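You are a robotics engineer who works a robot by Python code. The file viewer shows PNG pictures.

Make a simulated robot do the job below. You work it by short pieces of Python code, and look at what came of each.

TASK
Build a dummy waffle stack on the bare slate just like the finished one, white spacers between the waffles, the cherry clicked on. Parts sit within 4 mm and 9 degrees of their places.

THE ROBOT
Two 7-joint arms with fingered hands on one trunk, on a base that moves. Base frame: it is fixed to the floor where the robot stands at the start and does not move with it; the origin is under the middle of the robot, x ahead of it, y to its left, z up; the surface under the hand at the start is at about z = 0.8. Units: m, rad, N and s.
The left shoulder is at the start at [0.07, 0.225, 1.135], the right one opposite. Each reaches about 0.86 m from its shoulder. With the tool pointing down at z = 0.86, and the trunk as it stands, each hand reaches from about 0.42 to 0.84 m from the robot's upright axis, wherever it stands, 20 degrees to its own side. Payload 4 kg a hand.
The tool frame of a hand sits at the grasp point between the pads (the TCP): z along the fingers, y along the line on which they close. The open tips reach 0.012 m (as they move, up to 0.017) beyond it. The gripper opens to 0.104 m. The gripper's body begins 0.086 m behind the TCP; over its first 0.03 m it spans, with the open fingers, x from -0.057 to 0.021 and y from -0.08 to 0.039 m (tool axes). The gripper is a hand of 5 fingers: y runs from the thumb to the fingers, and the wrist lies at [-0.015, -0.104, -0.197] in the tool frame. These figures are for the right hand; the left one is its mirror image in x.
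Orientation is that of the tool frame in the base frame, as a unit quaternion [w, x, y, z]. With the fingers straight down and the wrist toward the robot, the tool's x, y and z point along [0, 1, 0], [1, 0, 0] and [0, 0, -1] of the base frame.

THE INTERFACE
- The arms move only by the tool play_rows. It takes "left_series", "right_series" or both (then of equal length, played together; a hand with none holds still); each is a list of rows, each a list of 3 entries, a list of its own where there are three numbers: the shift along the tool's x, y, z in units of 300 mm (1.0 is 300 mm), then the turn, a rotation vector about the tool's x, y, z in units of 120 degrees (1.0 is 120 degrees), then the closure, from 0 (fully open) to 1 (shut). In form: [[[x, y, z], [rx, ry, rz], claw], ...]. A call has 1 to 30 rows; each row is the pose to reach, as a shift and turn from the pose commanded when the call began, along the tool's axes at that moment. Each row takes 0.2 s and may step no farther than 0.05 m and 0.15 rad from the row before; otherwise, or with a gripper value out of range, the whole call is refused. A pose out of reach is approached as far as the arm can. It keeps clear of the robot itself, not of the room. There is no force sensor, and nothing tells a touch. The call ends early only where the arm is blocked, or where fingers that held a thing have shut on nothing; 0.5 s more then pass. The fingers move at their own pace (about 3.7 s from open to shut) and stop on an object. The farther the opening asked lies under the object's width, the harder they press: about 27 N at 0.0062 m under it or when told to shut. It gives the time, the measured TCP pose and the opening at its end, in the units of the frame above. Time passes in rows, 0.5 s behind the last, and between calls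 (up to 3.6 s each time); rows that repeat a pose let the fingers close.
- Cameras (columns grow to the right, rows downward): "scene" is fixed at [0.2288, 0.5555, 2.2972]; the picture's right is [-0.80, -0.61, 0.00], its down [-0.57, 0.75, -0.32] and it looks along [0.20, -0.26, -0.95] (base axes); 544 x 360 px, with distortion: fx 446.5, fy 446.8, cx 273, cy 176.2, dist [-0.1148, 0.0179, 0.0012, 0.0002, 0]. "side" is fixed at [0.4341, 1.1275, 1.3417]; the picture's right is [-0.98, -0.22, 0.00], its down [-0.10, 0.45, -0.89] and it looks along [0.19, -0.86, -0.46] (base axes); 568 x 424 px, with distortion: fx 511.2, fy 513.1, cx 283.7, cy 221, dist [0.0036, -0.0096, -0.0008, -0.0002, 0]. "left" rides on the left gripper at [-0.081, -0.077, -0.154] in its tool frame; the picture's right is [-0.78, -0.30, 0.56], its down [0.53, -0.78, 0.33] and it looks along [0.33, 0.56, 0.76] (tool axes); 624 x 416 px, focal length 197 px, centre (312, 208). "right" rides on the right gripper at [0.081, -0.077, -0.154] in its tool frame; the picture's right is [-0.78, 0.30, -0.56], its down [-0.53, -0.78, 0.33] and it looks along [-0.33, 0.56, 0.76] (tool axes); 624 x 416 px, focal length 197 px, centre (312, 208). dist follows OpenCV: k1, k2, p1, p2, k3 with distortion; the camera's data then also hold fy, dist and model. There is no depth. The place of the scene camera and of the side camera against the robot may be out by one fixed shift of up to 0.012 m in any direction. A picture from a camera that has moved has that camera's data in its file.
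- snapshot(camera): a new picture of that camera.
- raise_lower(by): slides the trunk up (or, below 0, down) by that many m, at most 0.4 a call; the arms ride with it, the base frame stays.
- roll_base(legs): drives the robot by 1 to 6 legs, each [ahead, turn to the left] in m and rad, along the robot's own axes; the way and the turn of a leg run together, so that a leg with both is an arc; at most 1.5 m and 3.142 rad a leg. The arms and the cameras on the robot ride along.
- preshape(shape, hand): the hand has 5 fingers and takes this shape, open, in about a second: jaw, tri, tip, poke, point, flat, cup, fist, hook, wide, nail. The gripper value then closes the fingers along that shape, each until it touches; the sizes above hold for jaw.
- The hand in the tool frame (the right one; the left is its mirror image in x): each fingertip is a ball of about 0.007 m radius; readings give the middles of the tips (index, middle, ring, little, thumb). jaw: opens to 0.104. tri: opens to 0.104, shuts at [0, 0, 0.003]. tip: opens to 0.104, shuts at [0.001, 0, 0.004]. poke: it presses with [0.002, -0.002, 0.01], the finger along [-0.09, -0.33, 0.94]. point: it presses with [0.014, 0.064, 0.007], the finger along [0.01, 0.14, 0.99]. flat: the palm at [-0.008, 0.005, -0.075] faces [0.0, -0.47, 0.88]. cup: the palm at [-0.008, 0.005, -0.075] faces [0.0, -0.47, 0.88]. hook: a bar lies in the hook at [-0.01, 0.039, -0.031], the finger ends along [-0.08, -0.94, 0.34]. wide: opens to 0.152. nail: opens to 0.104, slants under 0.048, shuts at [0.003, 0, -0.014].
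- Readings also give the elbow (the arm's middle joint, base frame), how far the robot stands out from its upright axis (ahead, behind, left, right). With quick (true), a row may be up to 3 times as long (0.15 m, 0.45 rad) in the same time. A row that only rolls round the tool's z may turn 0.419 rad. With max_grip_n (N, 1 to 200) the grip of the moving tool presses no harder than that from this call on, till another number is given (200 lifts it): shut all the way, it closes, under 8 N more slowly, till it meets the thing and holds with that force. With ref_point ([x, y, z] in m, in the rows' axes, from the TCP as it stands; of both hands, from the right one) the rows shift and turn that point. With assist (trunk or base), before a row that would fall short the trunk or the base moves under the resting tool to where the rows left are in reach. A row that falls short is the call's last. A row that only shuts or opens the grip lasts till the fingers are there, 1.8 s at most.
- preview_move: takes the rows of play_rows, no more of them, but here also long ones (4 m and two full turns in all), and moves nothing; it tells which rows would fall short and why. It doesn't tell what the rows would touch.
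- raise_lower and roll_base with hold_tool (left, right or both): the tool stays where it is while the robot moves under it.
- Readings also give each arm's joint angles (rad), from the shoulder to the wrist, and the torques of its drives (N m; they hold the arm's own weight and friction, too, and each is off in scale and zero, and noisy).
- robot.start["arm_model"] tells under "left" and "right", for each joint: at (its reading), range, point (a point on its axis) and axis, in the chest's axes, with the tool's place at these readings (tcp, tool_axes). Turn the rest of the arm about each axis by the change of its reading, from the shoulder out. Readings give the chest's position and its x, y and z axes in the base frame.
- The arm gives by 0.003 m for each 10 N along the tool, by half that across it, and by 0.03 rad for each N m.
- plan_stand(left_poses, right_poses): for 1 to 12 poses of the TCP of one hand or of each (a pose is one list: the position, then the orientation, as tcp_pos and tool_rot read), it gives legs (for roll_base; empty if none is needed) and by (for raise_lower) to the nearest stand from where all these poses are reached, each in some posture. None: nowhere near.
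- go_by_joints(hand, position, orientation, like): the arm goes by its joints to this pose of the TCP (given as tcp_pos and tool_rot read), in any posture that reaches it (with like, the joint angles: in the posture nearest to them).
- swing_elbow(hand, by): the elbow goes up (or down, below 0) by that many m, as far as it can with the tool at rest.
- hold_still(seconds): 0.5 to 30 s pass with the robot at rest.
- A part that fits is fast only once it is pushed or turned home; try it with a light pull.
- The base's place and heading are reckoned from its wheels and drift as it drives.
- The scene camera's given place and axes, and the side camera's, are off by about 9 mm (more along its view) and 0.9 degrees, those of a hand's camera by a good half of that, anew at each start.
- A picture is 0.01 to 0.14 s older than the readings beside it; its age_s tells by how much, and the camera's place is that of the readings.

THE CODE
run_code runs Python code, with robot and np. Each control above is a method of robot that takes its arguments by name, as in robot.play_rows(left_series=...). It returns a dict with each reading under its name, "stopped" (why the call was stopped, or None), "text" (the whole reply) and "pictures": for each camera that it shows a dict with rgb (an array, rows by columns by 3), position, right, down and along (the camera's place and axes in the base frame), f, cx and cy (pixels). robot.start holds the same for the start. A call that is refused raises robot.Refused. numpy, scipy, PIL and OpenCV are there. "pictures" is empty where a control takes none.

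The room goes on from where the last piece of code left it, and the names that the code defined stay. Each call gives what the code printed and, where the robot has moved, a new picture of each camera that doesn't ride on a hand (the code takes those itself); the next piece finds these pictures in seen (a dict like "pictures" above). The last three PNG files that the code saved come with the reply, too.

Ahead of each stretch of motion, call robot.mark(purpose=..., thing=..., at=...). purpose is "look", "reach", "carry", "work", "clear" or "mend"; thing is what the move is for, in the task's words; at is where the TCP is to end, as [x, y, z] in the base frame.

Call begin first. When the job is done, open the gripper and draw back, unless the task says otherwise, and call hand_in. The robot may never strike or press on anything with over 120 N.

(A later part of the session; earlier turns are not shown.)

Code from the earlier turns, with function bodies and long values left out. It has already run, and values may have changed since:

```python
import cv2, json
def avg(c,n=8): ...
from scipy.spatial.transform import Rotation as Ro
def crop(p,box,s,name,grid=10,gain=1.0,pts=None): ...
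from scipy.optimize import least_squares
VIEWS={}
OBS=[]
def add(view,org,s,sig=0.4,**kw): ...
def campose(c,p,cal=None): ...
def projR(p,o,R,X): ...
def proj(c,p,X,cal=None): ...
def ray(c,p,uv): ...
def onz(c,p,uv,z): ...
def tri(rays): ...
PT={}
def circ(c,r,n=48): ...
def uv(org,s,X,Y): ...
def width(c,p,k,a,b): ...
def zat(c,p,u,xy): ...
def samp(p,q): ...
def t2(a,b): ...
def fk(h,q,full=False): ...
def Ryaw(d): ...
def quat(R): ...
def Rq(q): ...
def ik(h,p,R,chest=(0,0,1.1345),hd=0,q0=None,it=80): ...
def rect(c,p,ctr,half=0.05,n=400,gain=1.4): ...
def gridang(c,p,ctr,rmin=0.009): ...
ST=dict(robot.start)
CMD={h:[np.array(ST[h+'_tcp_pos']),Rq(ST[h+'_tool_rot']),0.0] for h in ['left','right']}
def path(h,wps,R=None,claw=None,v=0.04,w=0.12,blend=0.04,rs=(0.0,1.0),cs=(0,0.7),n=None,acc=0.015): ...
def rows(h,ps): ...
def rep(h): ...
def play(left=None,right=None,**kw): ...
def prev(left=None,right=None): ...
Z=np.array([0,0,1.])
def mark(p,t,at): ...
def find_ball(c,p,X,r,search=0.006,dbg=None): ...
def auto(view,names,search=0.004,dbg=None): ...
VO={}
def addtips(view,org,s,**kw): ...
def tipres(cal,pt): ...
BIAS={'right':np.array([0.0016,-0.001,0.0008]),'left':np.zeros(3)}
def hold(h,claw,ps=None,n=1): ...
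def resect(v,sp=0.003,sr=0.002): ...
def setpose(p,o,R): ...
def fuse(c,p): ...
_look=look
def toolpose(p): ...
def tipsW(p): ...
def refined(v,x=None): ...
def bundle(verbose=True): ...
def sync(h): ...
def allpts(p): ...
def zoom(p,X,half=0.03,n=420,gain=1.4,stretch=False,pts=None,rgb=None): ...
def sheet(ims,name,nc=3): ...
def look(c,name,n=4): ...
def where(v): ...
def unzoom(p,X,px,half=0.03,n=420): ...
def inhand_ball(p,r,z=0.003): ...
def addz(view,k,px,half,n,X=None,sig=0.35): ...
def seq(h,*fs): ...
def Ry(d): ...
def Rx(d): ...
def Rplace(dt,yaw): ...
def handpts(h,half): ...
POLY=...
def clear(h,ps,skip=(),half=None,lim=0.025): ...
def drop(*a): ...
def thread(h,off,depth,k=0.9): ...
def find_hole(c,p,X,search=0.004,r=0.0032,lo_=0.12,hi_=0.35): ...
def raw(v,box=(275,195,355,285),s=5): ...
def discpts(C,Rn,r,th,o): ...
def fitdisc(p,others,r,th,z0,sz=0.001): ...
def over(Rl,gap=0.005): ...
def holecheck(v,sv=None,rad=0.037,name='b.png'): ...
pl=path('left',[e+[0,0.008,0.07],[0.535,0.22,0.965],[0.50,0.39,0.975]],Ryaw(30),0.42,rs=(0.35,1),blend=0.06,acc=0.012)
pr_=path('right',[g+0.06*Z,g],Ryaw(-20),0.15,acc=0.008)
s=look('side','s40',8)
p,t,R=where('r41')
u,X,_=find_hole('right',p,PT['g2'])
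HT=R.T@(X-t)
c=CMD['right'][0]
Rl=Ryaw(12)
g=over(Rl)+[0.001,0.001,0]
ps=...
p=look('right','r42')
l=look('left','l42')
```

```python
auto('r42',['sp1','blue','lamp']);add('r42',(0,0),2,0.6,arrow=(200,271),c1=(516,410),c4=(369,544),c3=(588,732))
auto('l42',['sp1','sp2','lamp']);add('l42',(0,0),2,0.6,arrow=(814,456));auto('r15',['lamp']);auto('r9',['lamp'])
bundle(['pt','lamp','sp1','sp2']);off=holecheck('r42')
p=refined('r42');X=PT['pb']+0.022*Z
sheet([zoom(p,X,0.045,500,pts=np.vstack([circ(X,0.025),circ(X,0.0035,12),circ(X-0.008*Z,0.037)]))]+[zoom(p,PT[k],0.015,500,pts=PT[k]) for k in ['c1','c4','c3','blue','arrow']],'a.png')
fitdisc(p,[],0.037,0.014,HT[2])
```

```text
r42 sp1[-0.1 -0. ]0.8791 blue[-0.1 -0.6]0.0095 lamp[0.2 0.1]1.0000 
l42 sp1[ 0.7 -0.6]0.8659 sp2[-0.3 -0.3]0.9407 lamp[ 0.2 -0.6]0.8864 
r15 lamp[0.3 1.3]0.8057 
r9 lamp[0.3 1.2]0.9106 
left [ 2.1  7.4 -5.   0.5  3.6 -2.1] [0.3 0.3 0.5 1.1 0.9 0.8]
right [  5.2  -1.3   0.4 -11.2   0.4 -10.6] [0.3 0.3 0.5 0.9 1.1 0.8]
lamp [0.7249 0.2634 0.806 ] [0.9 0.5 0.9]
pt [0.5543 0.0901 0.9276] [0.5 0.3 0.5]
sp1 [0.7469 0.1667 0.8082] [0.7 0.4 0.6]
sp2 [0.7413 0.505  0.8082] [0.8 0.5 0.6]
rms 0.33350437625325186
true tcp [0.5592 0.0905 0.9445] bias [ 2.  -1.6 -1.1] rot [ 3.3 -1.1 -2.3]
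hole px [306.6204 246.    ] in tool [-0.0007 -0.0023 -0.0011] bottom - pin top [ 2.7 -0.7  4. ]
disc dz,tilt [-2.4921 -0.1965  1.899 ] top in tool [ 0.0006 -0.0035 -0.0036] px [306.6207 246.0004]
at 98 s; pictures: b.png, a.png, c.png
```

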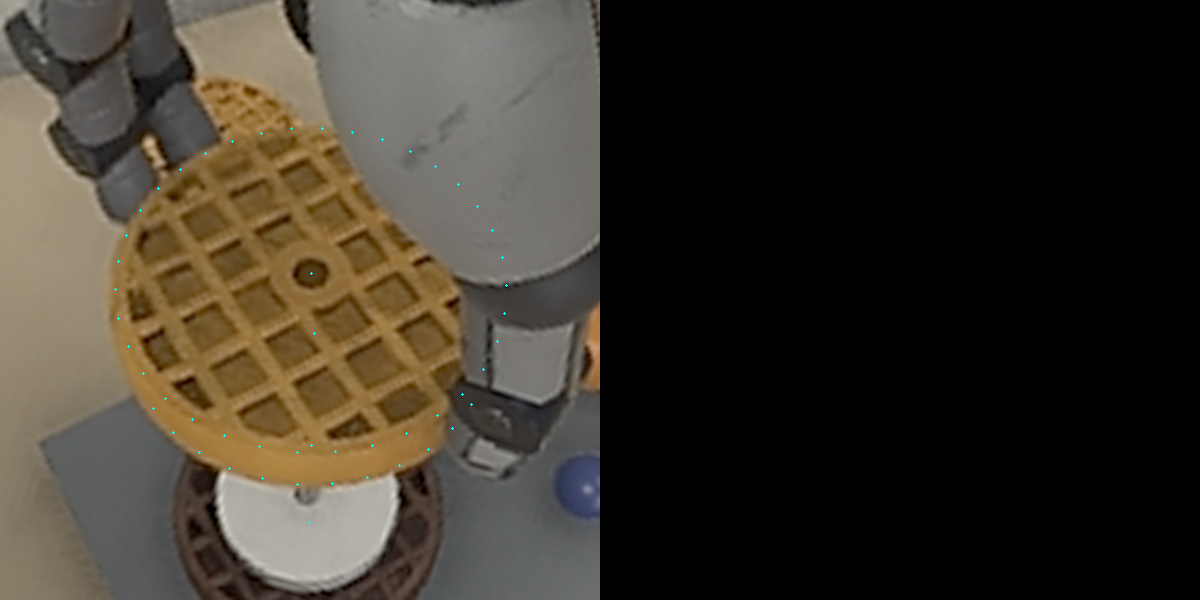

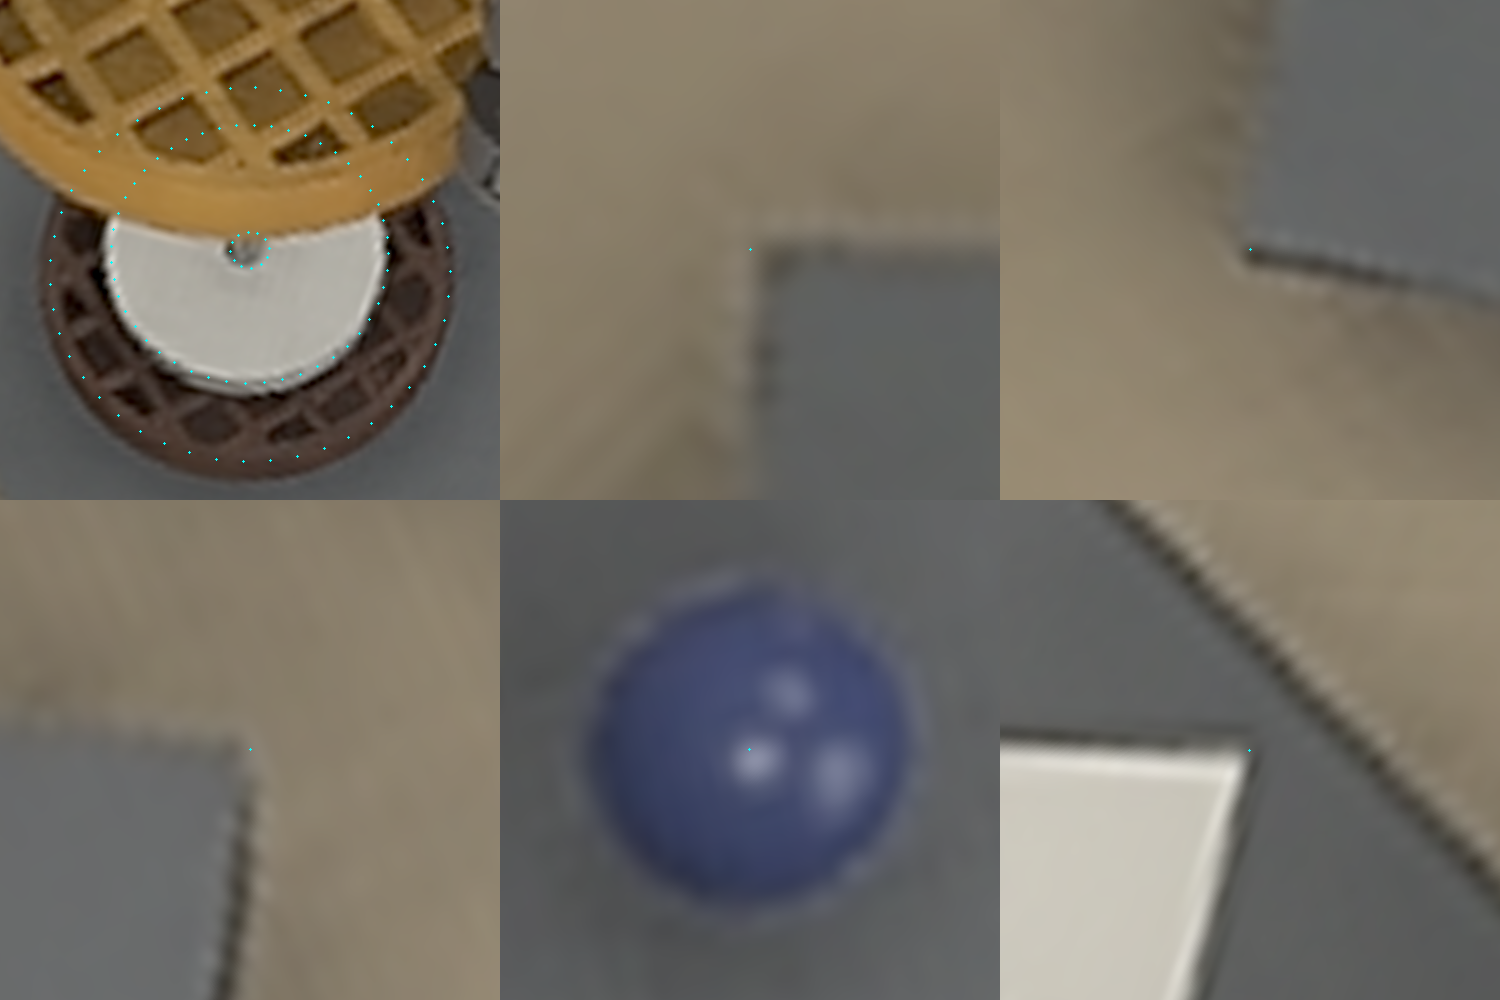

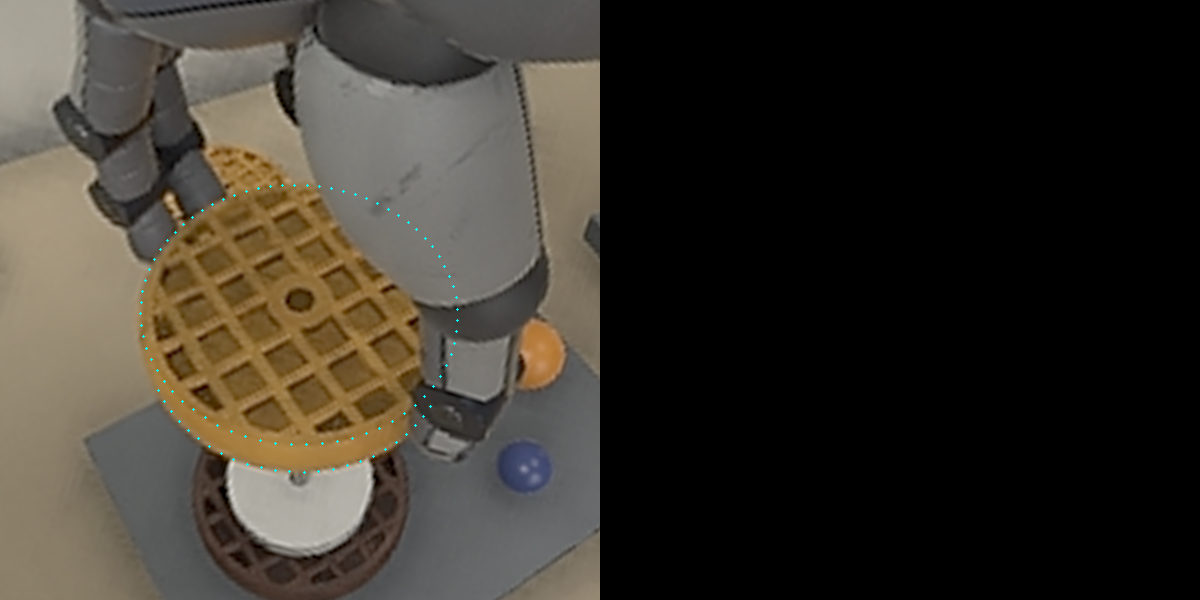

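```python
thread('right',off,0.006,0.85)
p=look('right','r43')
def track(v,v0,names,half=0.012):
    c,p=VIEWS[v];p0=refined(v0)
    for k in names:
        u0=[o[2] for o in OBS if o[:2]==(v0,k)];X0=onz(p0['h'],p0,u0[0],PT[k][2]) if u0 else PT[k]
        a=rect(p0['h'],p0,X0,half,121,1.0);b=rect(c,p,PT[k],half*1.5,181,1.0)
        m=cv2.matchTemplate(b,a,cv2.TM_CCOEFF_NORMED);i,j=np.unravel_index(m.argmax(),m.shape)
        drop((v,k))
        if m.max()>0.85: OBS.append((v,k,proj(c,p,PT[k]+np.array([30-i,30-j,0])*half/60)[0],0.4))
        else: print('lost',k,m.max())
auto('r43',['sp1','blue','lamp']);track('r43','r42',['arrow','c1','c3','c4']);bundle(False);off=holecheck('r43')
```

```text
right cmd [0.5548 0.0927 0.9356] err mm [ 1.  -1.5  1. ] rot mrad [-0.3  2.8 -2.5] open 0.0738 tq [15.53, -5.66, 5.86, 4.27, -0.43, 0.37, -0.27]
rows 4 t 99.2 chest [0.0007, 0.0012, 1.2852]
r43 sp1[-0.1  0.1]1.0000 blue[-0.1  0. ]0.0093 lamp[0.1 0.1]0.9958 
true tcp [0.5555 0.0906 0.936 ] bias [ 0.7 -2.1  0.4] rot [-1.3  2.5 -3. ]
hole px [306.902  245.3097] in tool [-0.0007 -0.0015 -0.0011] bottom - pin top [-0.2 -0.5 -4.5]
at 99 s; pictures: scene, side, b.png
```

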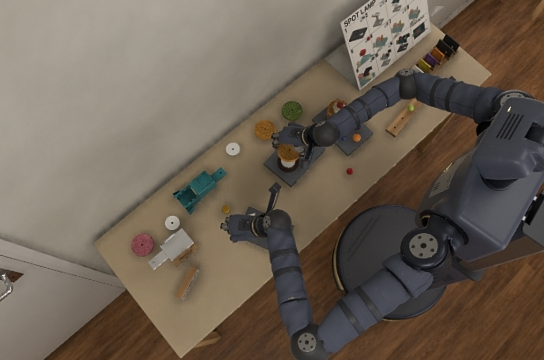

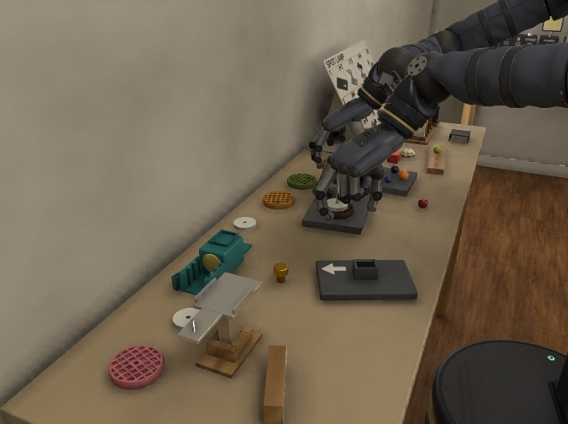

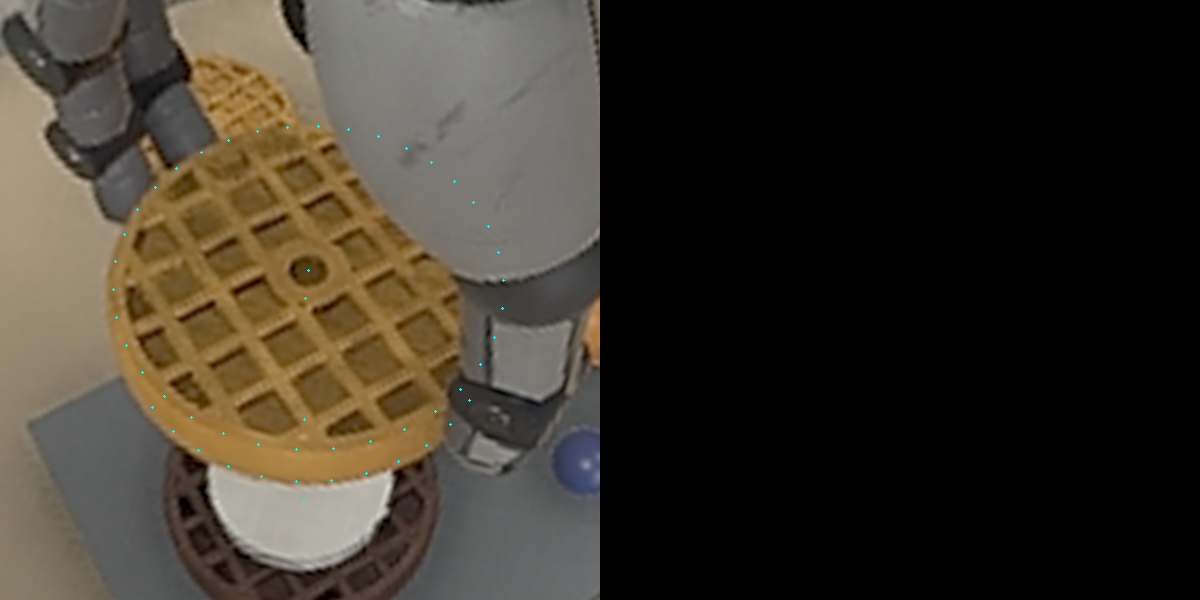

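```python
c=CMD['right'][0];e=np.array([c[0]+0.0009,c[1]+0.0005,0.855])
play(right=path('right',[c+[0.0009,0.0005,-0.003],e],acc=0.004,v=0.014,blend=0.002))
p=look('right','r44')
auto('r44',['sp1','blue','lamp']);bundle(False);off=holecheck('r44')
```

```text
right cmd [0.5557 0.0932 0.855 ] err mm [ 0.2 -1.4  0.9] rot mrad [-3.1  2.5 -2.5] open 0.074 tq [14.35, -6.53, 5.23, 5.22, -0.41, 0.63, -0.13]
rows 9 t 101.3 chest [0.0005, 0.0011, 1.2854]
r44 sp1[0.1 0.1]0.8293 blue[ 0.1 -0.2]0.0094 lamp[0.2 0.3]0.8448 
true tcp [0.5553 0.0923 0.8556] bias [-0.4 -0.9  0.6] rot [-2.1  1.8 -2.3]
hole px [306.7189 245.9227] in tool [-0.0007 -0.0022 -0.0011] bottom - pin top [ -1.   1. -85.]
at 101 s; pictures: scene, side, b.png
```

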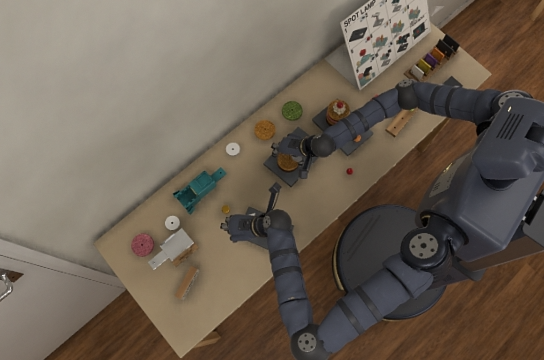

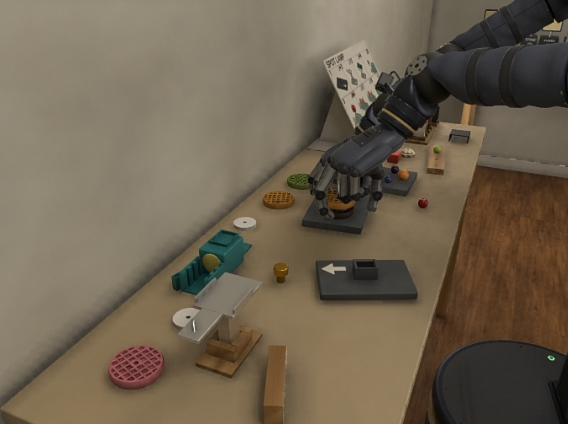

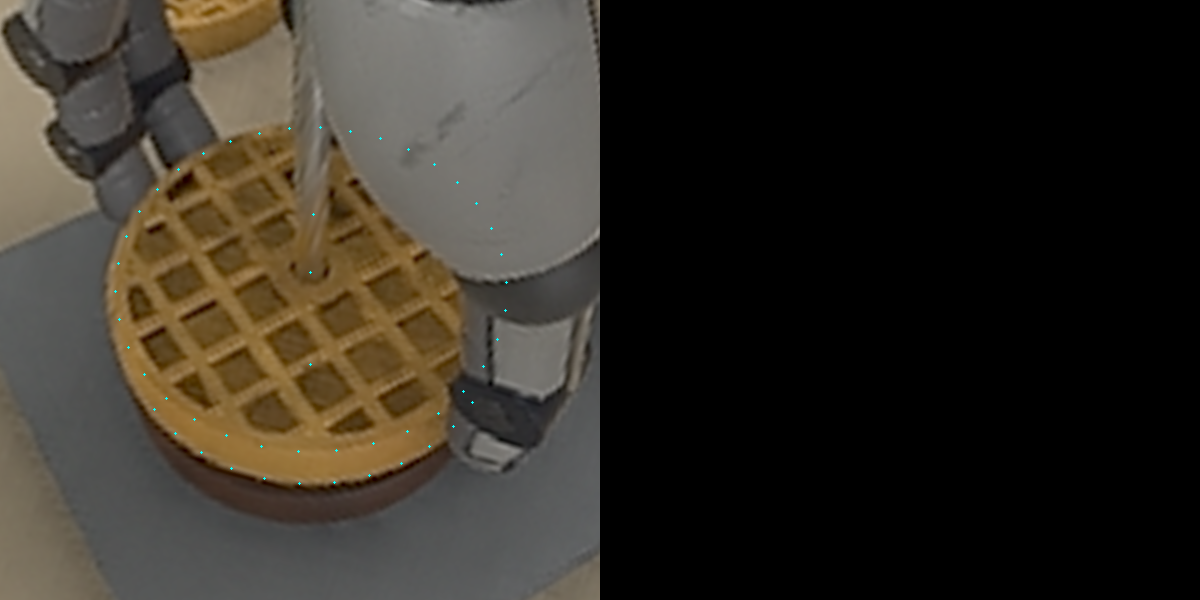

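```python
c=CMD['right'][0];g=np.array([0.44,-0.17,1.02])
mark('clear','golden waffle',g)
ps=seq('right',lambda:hold('right',0.16),lambda:path('right',[c+[0,-0.004,0.09],[0.51,-0.03,1.015],g],Ryaw(0),0.4,rs=(0.4,1),cs=(0.4,1),blend=0.05,acc=0.012));clear('right',ps);prev(right=ps)
play(right=ps)
p=look('right','r45');auto('r45',['g1','gr','sp1','blue','orange','purple','mch','cherry','mblue']);bundle(False);p,t,R=where('r45')
X=PT['pb']+0.036*Z
sheet([zoom(p,X,0.07,600,pts=circ(X,0.037)),rect('right',p,X,0.06,600)],'b.png',2)
crop(p,(0,0,624,416),2,'a.png',20,1.3,pts=allpts(p))
print(ST['right_elbow'],ST['left_elbow'],ST['stands out'])
for h in CMD: clear(h,[[CMD[h][0]+[d,0,0],CMD[h][1],CMD[h][2]] for d in np.linspace(0,0.2,8)],lim=0.06)
```

```text
near: {'pin': (-0.0046, 14, 2)}
13 every row is in reach
right fingertips at the last pose, as now bent (base frame): [[0.48, -0.163, 1.016], [0.481, -0.18, 1.016], [0.433, -0.196, 1.084], [0.433, -0.208, 1.089], [0.394, -0.172, 1.017]]
right cmd [ 0.44 -0.17  1.02] err mm [-0.9 -2.6 -0.1] rot mrad [-0.   0.   1.4] open 0.0615 tq [10.83, 2.45, 5.91, 2.83, -0.77, 0.34, -0.25]
rows 13 t 105.0 chest [-0.0007, -0.0008, 1.2855]
r45 g1[-0.5  0.1]0.9086 gr[-0.6 -0. ]0.9843 sp1[-0.5  0.3]0.9935 blue[-0.8  0. ]0.0094 orange[-0.5 -0. ]0.0142 purple[-0.7 -0. ]0.0105 mch[-0.5 -0.3]0.0115 cherry[-1.  0.]0.0113 mblue[-0.2  0.1]0.0095 
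true tcp [ 0.4397 -0.1727  1.0202] bias [-0.3 -2.7  0.2] rot [ 0.6 -1.1  1.6]
[0.243, -0.4808, 1.1693] [0.1668, 0.5393, 1.2433] [0.561, 0.27, 0.609, 0.554]
near: {}
near: {'wall': (0.0445, 8, 6)}
at 105 s; pictures: scene, side, b.png, a.png
```

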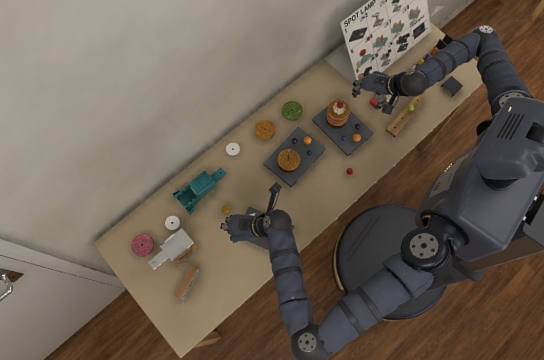

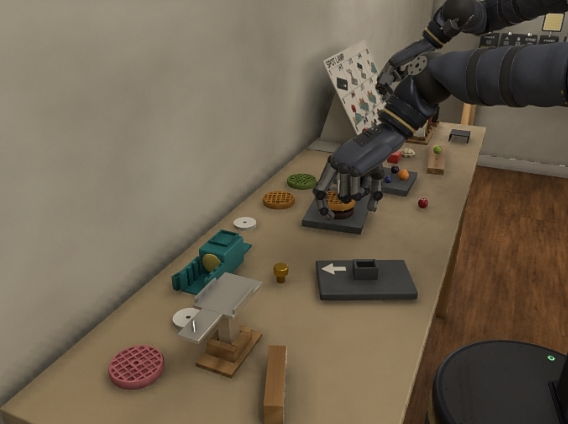

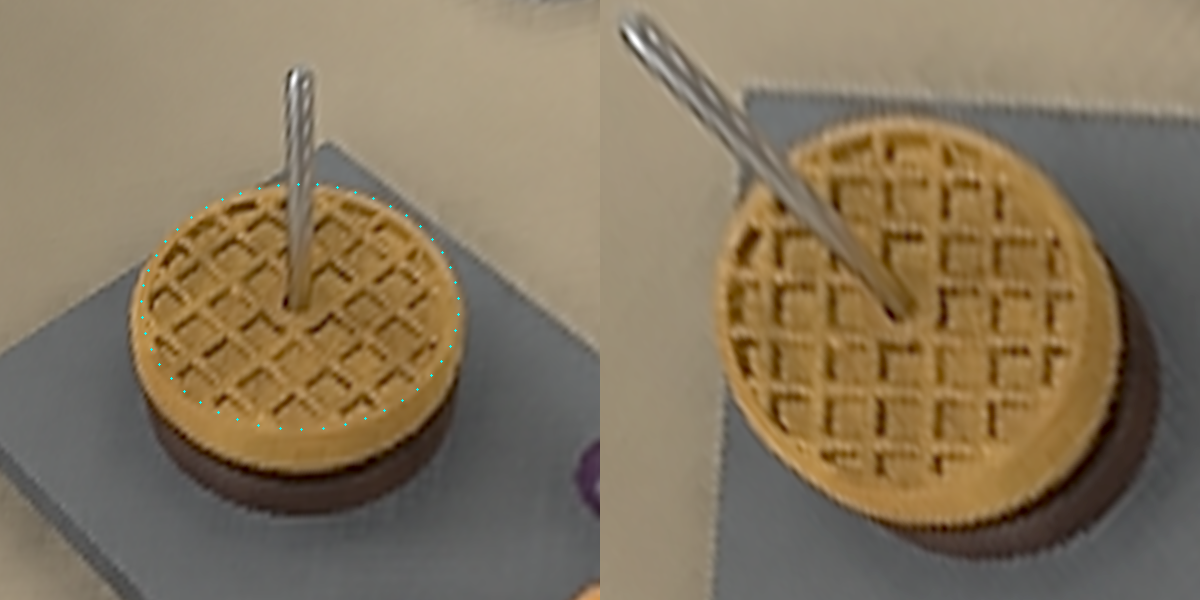

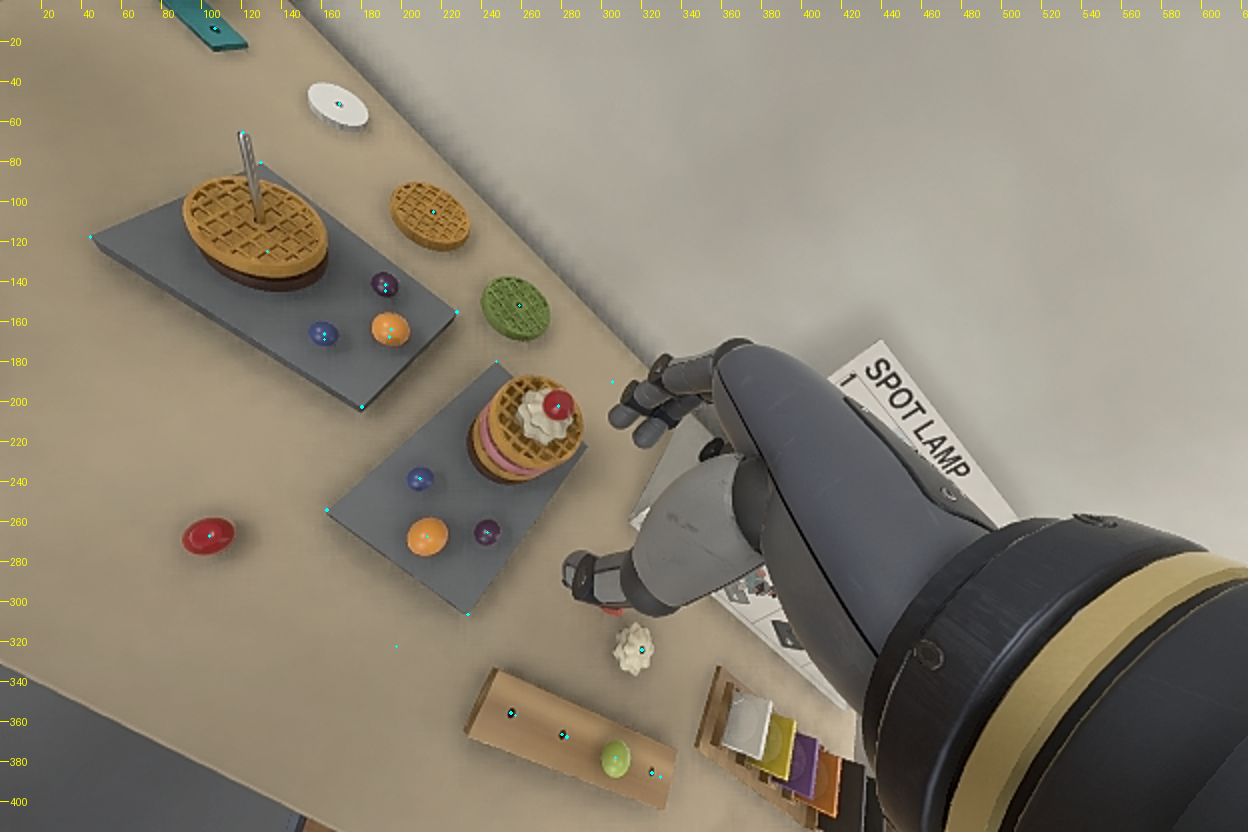

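```python
where('l42')
before={h:(np.array(ST[h+'_tcp_pos']),Rq(ST[h+'_tool_rot'])) for h in CMD};b0=ST['robot x, y, heading']
mark('reach','white spacer',PT['sp2'])
r=robot.roll_base(legs=[[0.19,0.0]]);ST.update(r);print(r['stopped'],b0,r['robot x, y, heading'],r['chest position'],r['chest axes'],r['time_s'])
for h in CMD: print(h,np.array(ST[h+'_tcp_pos'])-before[h][0],Ro.from_matrix(Rq(ST[h+'_tool_rot'])@before[h][1].T).as_rotvec())
p=look('right','r46');l=look('left','l46')
crop(p,(0,0,624,416),2,'a.png',20,1.3,pts=allpts(p))
crop(l,(0,0,624,416),2,'b.png',20,1.3,pts=allpts(l))
```

```text
true tcp [0.5006 0.3902 0.9787] bias [0.6 0.2 3.7] rot [-2.2 -2.9  1.1]
None [0.002, -0.0018, -0.003] [0.1853, 0.0021, 0.004] [0.1811, -0.0004, 1.2866] [[1.0, -0.0001, 0.0026], [0.0001, 1.0, -0.0001], [-0.0026, 0.0001, 1.0]] 106.7
left [0.1833 0.0004 0.0018] [ 0.0007 -0.0027  0.    ]
right [ 0.183  -0.0007  0.001 ] [ 0.     -0.0028 -0.0014]
at 107 s; pictures: scene, side, a.png, b.png
```

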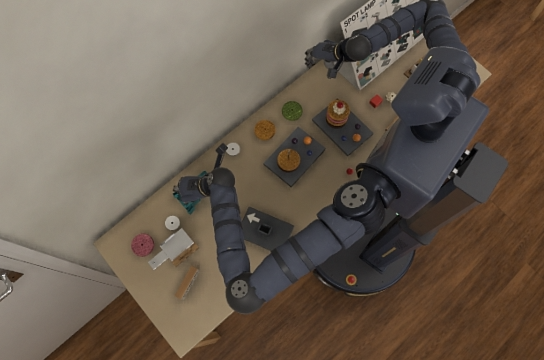

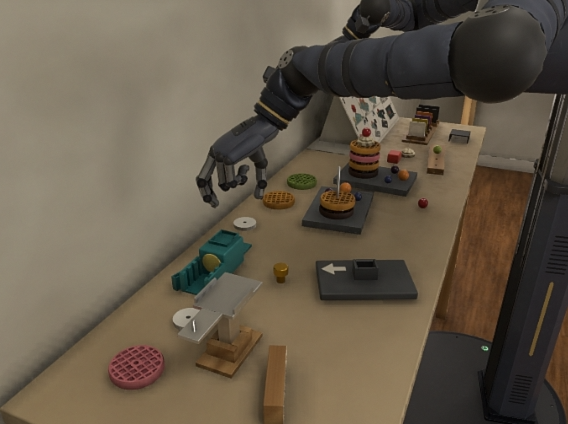

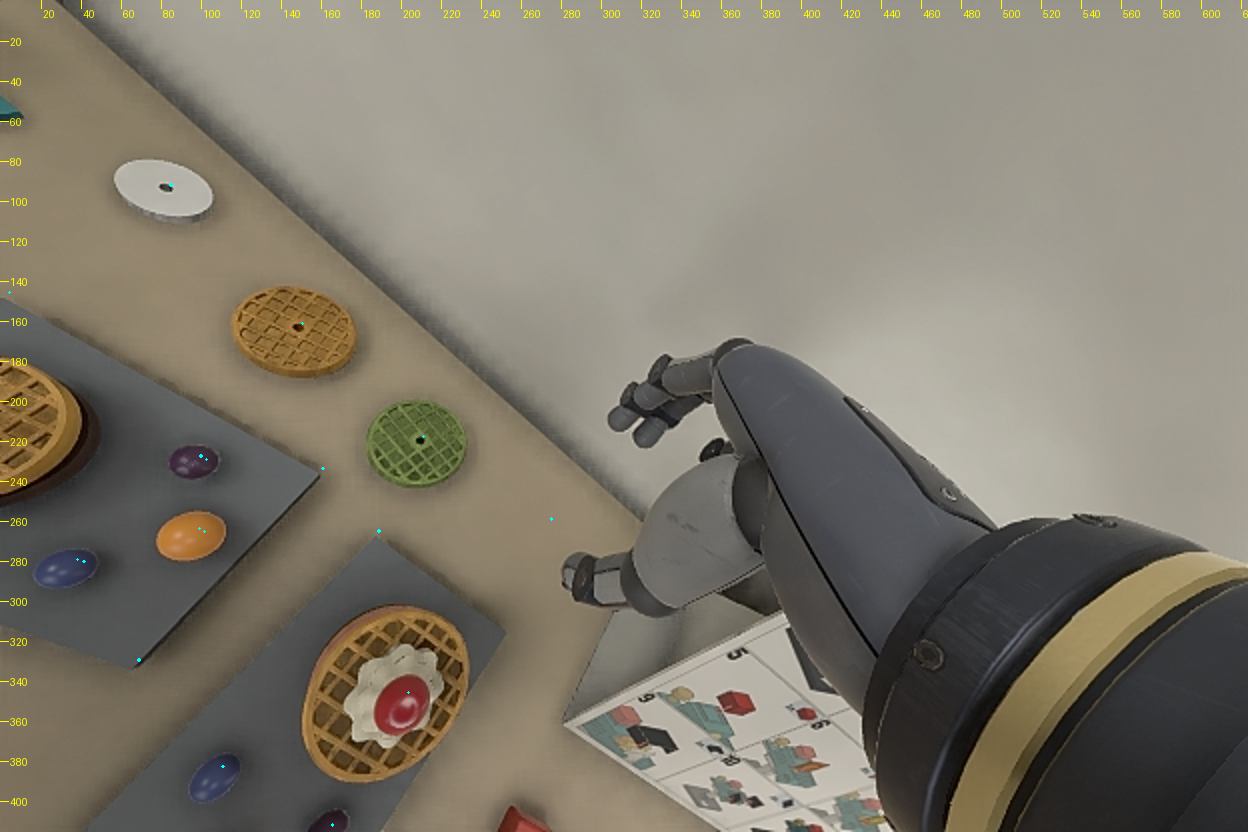

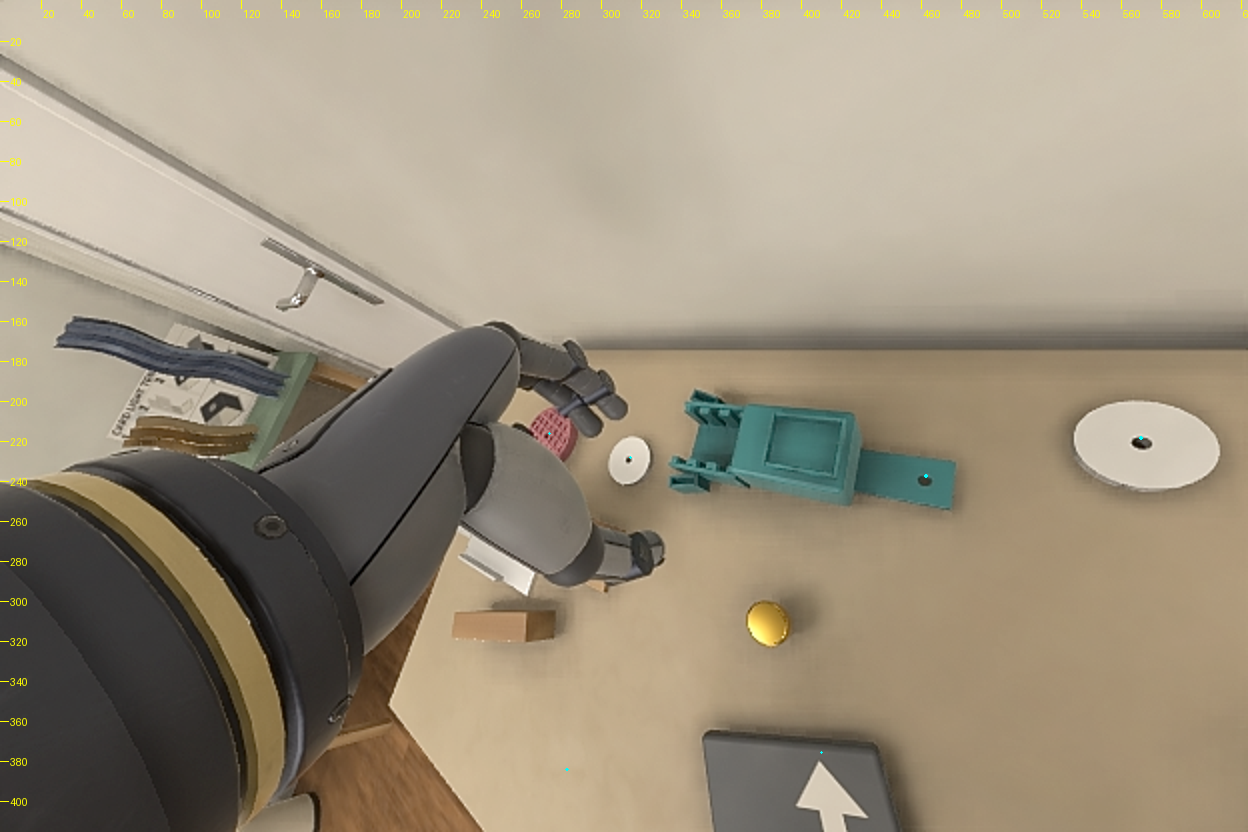

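```python
auto('r46',['sp1','g1','gr','purple','orange','blue','mch','mblue'],0.008);auto('l46',['sp1','sp2','lamp'],0.008);add('l46',(0,0),2,0.6,arrow=(820,761))
def moved(p,D):
    Rz=Ro.from_euler('z',D[2]).as_matrix();o,R=campose(p['h'],p,np.zeros(6));q=dict(p);setpose(q,Rz@o+[D[0],D[1],0],Rz@R);return q
def fitD(vs):
    def res(D): return np.concatenate([(proj(VIEWS[v][0],moved(VIEWS[v][1],D),PT[k])[0]-u)/sg for v,k,u,sg in OBS if v in vs])
    s=least_squares(res,np.zeros(3),x_scale=.001);print('D',s.x,'rms',np.sqrt(np.mean(s.fun**2)))
    for v in vs: VIEWS[v]=(VIEWS[v][0],moved(VIEWS[v][1],s.x))
    return s.x
DD=fitD(['r46','l46'])
def look(c,name,n=4):
    p=_look(c,name,n);p['h']=c
    if c in CMD:
        fuse(c,p);p=moved(p,DD);p['loose']=1.2;VIEWS[name]=(c,p)
    return p
# from here on the cameras and points stay fixed; each view is located by itself
bundle(['sp2','pink','pt'])
def loc(v):
    VO[v],e=resect(v,0.0009,0.0013);print('res',e);return where(v)
for h,v in [('left','l46'),('right','r46')]:
    b=BIAS[h].copy();_,t,R=where(v);CMD[h][0]=t-b;CMD[h][1]=Ro.from_euler('z',DD[2]).as_matrix()@CMD[h][1];BIAS[h]=b
POLY['plate']=([(0.673,0.502),(0.610,0.514),(0.629,0.601),(0.691,0.589)],0.904);POLY['rail']=([(0.679,0.53),(0.675,0.531),(0.686,0.586),(0.690,0.585)],0.912)
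l=refined('l46');print([onz('left',l,uv((0,0),2,*a),0.829) for a in [(697,390),(685,410),(673,458),(670,488)]])
for yaw in [55,65,75,85]:
    Rs=Ryaw(yaw);g=np.array([*PT['sp2'][:2],0.812]);print(yaw)
    ps=path('left',[g+0.14*Z,g],Rs,0.43,rs=(0,0.55),blend=0.05,acc=0.01);clear('left',ps);prev(left=ps)
    clear('left',[[np.array([*PT['pink'][:2],z]),Rs,0.15] for z in [0.97,0.9,0.87,0.84,0.813]])
```

```text
r46 sp1[-2.3  1.4]0.9980 g1[-2.1  2. ]0.9700 gr[-1.5  2.1]1.0000 purple[-3.2  3. ]0.0104 orange[-3.4  3.7]0.0140 blue[-5.2  4.9]0.0098 mch[-2.9  5.8]0.0117 mblue[-3.4  5.1]0.0092 
l46 sp1[0.3 2.6]1.0000 sp2[-1.   1.5]1.0000 lamp[-0.6  2.4]0.7364 
D [ 0.0044 -0.0009  0.001 ] rms 1.3950580740259846
left [ 2.   7.6 -4.9  1.   3.8 -2.1] [0.3 0.3 0.5 1.  0.9 0.7]
right [  5.1  -1.3   0.4 -11.2   0.7 -10.3] [0.3 0.3 0.5 0.8 1.  0.7]
pink [0.7714 0.6254 0.8139] [1.1 1.1 0.6]
pt [0.5544 0.0901 0.9276] [0.5 0.3 0.5]
sp2 [0.7416 0.5051 0.8081] [0.7 0.5 0.6]
rms 0.3459690521901389
true tcp [0.6884 0.3899 0.9798] bias [188.4  -0.1   4.8] rot [-1.6 -5.4  1.3]
true tcp [ 0.6269 -0.173   1.0207] bias [186.9  -3.    0.7] rot [ 0.2 -2.4  0.6]
[array([0.8019, 0.4255, 0.829 ]), array([0.783 , 0.4359, 0.829 ]), array([0.7375, 0.4433, 0.829 ]), array([0.7105, 0.4433, 0.829 ])]
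55
near: {'plate': (0.01, 10, 19), 'rail': (0.0097, 20, 19), 'lamp2': (0.0127, 20, 15)}
10 every row is in reach
left fingertips at the last pose, as now bent (base frame): [[0.769, 0.531, 0.811], [0.755, 0.541, 0.811], [0.716, 0.514, 0.871], [0.706, 0.52, 0.877], [0.719, 0.474, 0.812]]
near: {'plate': (0.0214, 5, 21), 'rail': (0.0148, 5, 21)}
65
near: {'plate': (0.0087, 13, 19), 'rail': (0.0093, 26, 19), 'lamp2': (0.0101, 12, 15)}
13 every row is in reach
left fingertips at the last pose, as now bent (base frame): [[0.764, 0.535, 0.811], [0.748, 0.543, 0.811], [0.715, 0.51, 0.871], [0.704, 0.514, 0.877], [0.725, 0.471, 0.812]]
near: {'plate': (0.0248, 5, 20), 'rail': (0.0218, 5, 21)}
75
near: {'plate': (0.0085, 15, 19), 'rail': (0.0088, 30, 10), 'lamp2': (0.009, 30, 15)}
15 every row is in reach
left fingertips at the last pose, as now bent (base frame): [[0.759, 0.539, 0.811], [0.742, 0.544, 0.811], [0.715, 0.505, 0.871], [0.704, 0.507, 0.877], [0.731, 0.469, 0.812]]
near: {'wall': (0.0221, 10, 23), 'rail': (0.0229, 5, 20)}
85
near: {'wall': (0.0148, 36, 23), 'plate': (0.0053, 16, 10), 'rail': (0.0051, 15, 10), 'lamp2': (0.009, 17, 15)}
18 every row is in reach
left fingertips at the last pose, as now bent (base frame): [[0.753, 0.542, 0.811], [0.735, 0.543, 0.811], [0.715, 0.501, 0.871], [0.704, 0.501, 0.877], [0.737, 0.468, 0.812]]
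near: {'wall': (0.0076, 1, 23)}
at 107 s; pictures: scene, side
```

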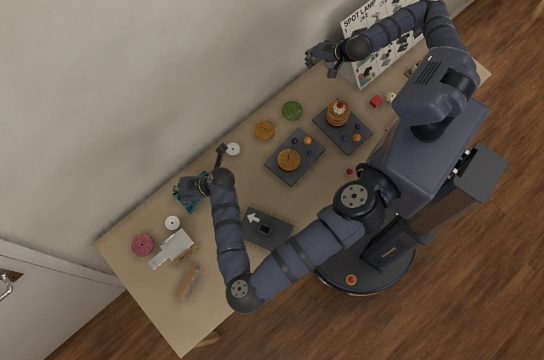

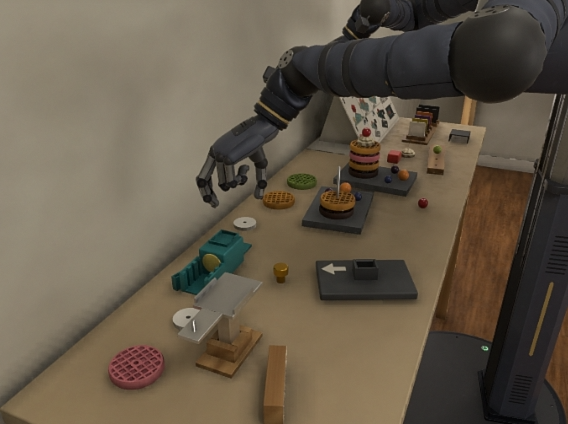

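```python
Rs=Ryaw(63);g=np.array([*PT['sp2'][:2],0.838])
mark('reach','white spacer',g)
ps=path('left',[g+0.115*Z,g],Rs,0.44,rs=(0,0.6),blend=0.05,acc=0.009);clear('left',ps)
play(left=ps)
p=look('left','l47');s=look('side','s47',8);sc=look('scene','c47',8);print(ST['left_fingertips'])
auto('l47',['sp2','pink']);bundle(['sp2','pink']);p,t,R=where('l47')
crop(p,(0,0,624,416),2,'a.png',20,1.3,pts=allpts(p))
W=t+handpts('left',0.029)[0]@R.T
crop(s,(90,140,310,400),4,'b.png',20,1.4,pts=proj('side',s,W))
crop(sc,(120,170,230,280),8,'c.png',20,1.4,pts=proj('scene',sc,W))
```

```text
near: {'plate': (0.0159, 12, 10), 'rail': (0.015, 12, 10), 'lamp2': (0.0161, 12, 15)}
left cmd [0.7416 0.5051 0.838 ] err mm [1.9 1.4 3.8] rot mrad [ 0.5 -6.3  0.7] open 0.0585 tq [13.27, 4.46, 4.45, -0.02, -0.74, -0.07, 0.07]
rows 12 t 109.6 chest [0.1853, 0.0009, 1.2869]
[[-0.0088, 0.0362, 0.0043], [0.0087, 0.0362, 0.0047], [0.0252, -0.0072, -0.0558], [0.0362, -0.0086, -0.0614], [0.0002, -0.0384, 0.0027]]
l47 sp2[ 0.9 -0. ]1.0000 pink[ 1.8 -0.1]0.1522 
left [ 2.1  7.5 -4.9  1.1  3.6 -2. ] [0.3 0.3 0.5 1.  0.9 0.7]
right [  5.1  -1.3   0.5 -11.2   0.7 -10.2] [0.3 0.3 0.5 0.8 1.  0.7]
pink [0.7723 0.6244 0.8136] [0.8 0.9 0.6]
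sp2 [0.7417 0.5051 0.8081] [0.6 0.5 0.6]
rms 0.3483928422823446
true tcp [0.7462 0.5062 0.8418] bias [4.6 1.  3.8] rot [-0.2 -6.5  1.7]
at 110 s; pictures: scene, side, a.png, b.png, c.png
```

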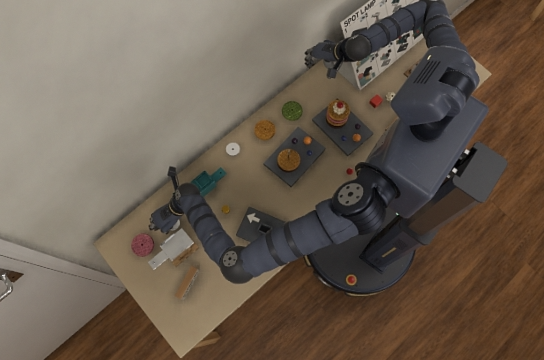

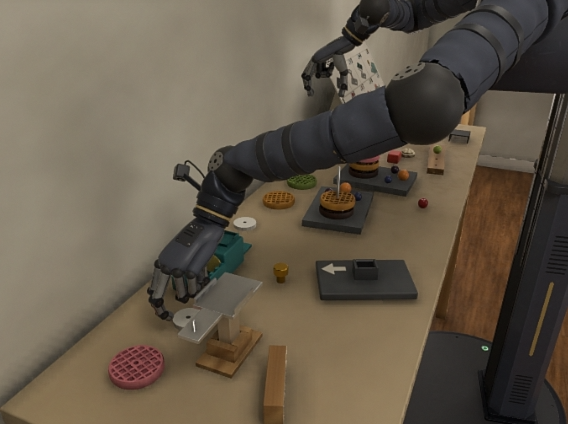

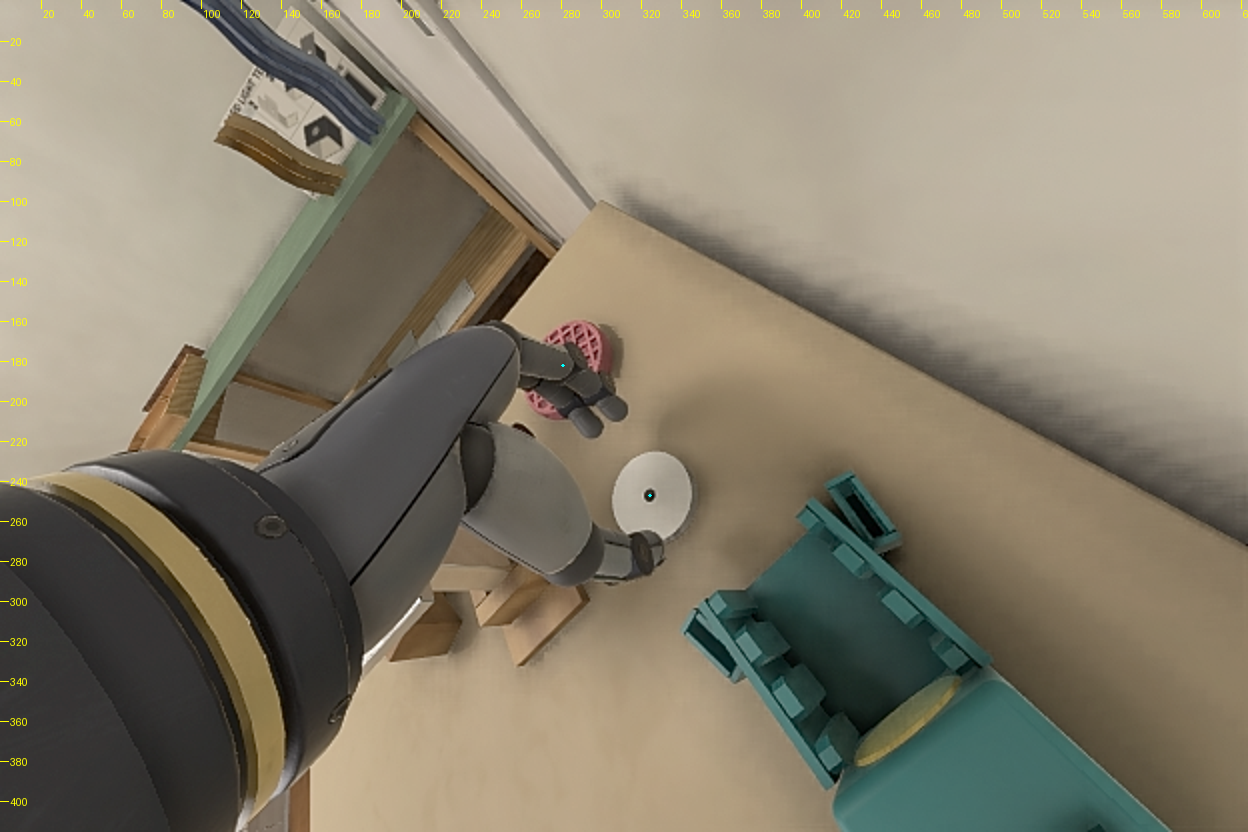

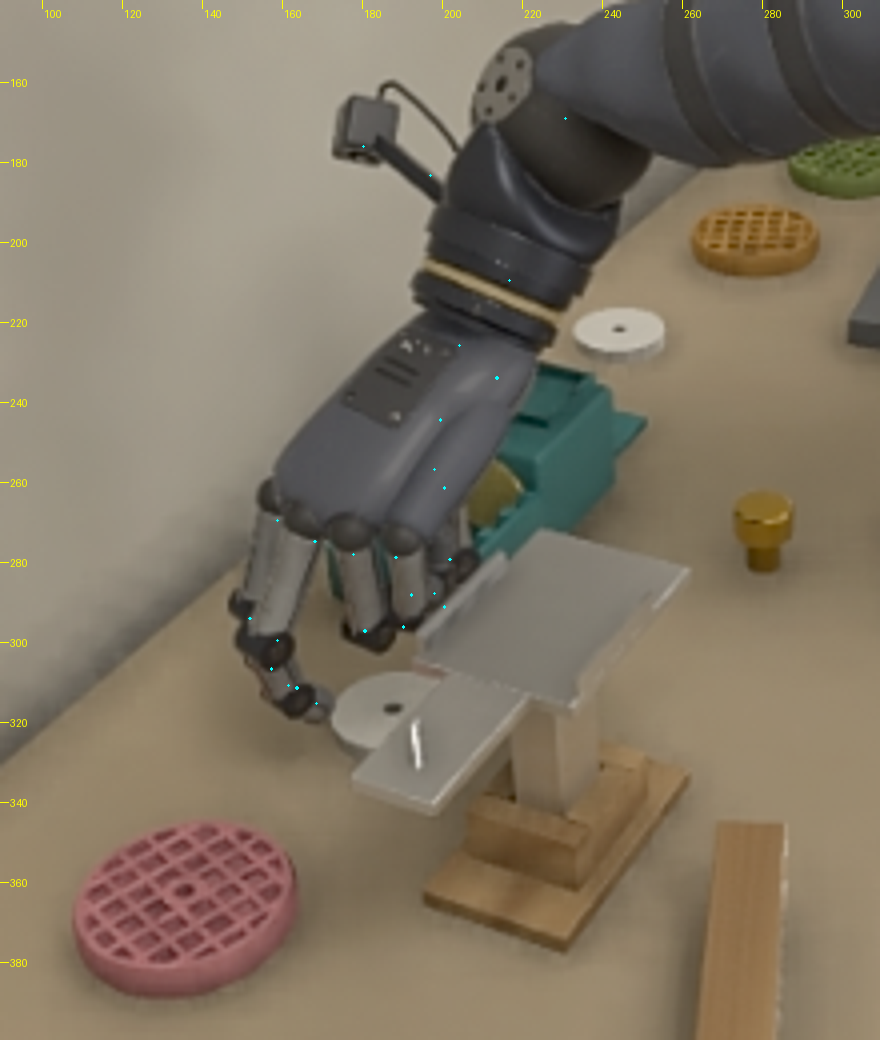

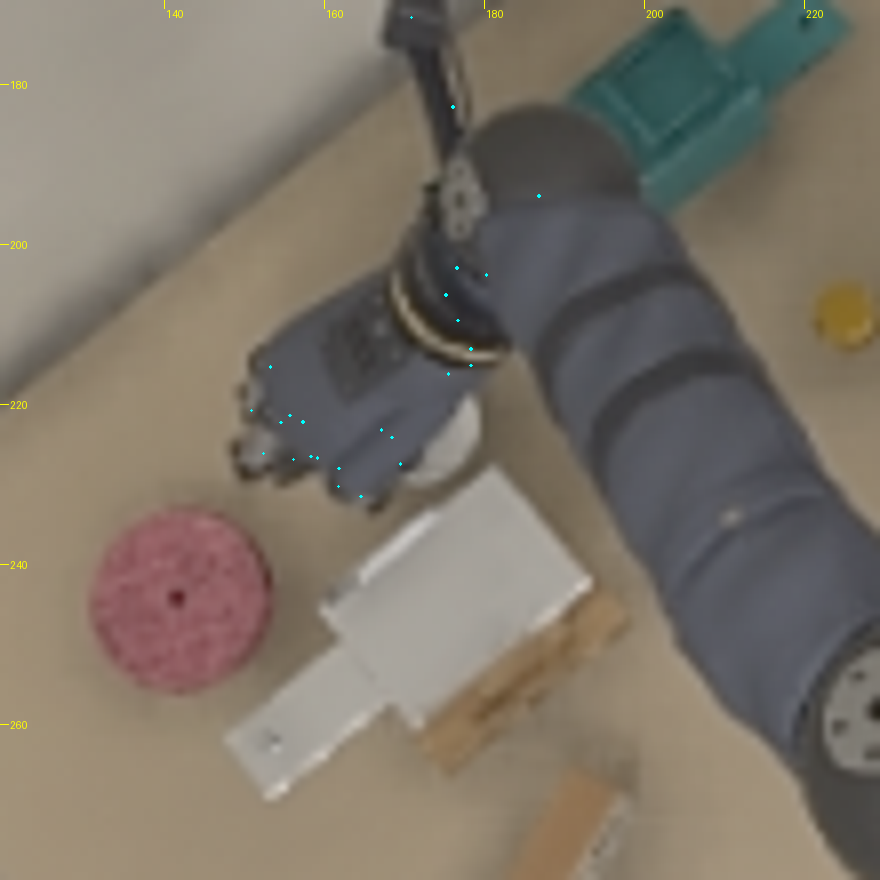

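```python
drop(('l47','pink'));bundle(['pink']);p,t,R=where('l47')
g=np.array([*PT['sp2'][:2],0.8114])+Rs@[0,0.0005,0]-BIAS['left']
mark('reach','white spacer',g)
play(left=hold('left',1.0,path('left',[g+0.012*Z,g],acc=0.006)),max_grip_n=3)
p=look('left','l48');s=look('side','s48',8);print(ST['left_fingertips'])
t,R=toolpose(p);print('tcp',t)
u,X,_=find_hole('left',p,PT['sp2']);print('hole',u,X-PT['sp2'],'in tool',R.T@(X-t))
sheet([zoom(p,t,0.05,600,pts=np.vstack([tipsW(p),circ(X,0.025)])),zoom(s,t,0.1,600,pts=np.vstack([tipsW(p),circ(X,0.025)]))],'b.png',2)
```

```text
left [ 2.   7.5 -4.9  1.1  3.9 -2. ] [0.3 0.3 0.5 1.  0.9 0.7]
right [  5.1  -1.3   0.4 -11.3   0.7 -10.3] [0.3 0.3 0.5 0.8 1.  0.7]
pink [0.7716 0.6254 0.8139] [1.  1.1 0.6]
rms 0.34598831487043363
true tcp [0.7464 0.5061 0.8415] bias [4.7 1.  3.5] rot [-0.5 -6.6  1.5]
left cmd [0.7373 0.5045 0.8079] err mm [1.1 1.3 3.9] rot mrad [-2.3 -9.7  1.2] open 0.0423 tq [12.32, 4.32, 3.63, 0.37, -0.39, -0.15, 0.05]
rows 5 t 112.1 chest [0.1857, -0.0007, 1.2862]
[[-0.0076, 0.0273, 0.0042], [0.0095, 0.0269, 0.0039], [0.0251, -0.0071, -0.0585], [0.0368, -0.008, -0.065], [0.0003, -0.0323, 0.003]]
tcp [0.7418 0.5056 0.8114]
hole [311.8237 238.6437] [-0.0007 -0.0014  0.    ] in tool [-0.0003 -0.002   0.0035]
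at 112 s; pictures: scene, side, b.png
```

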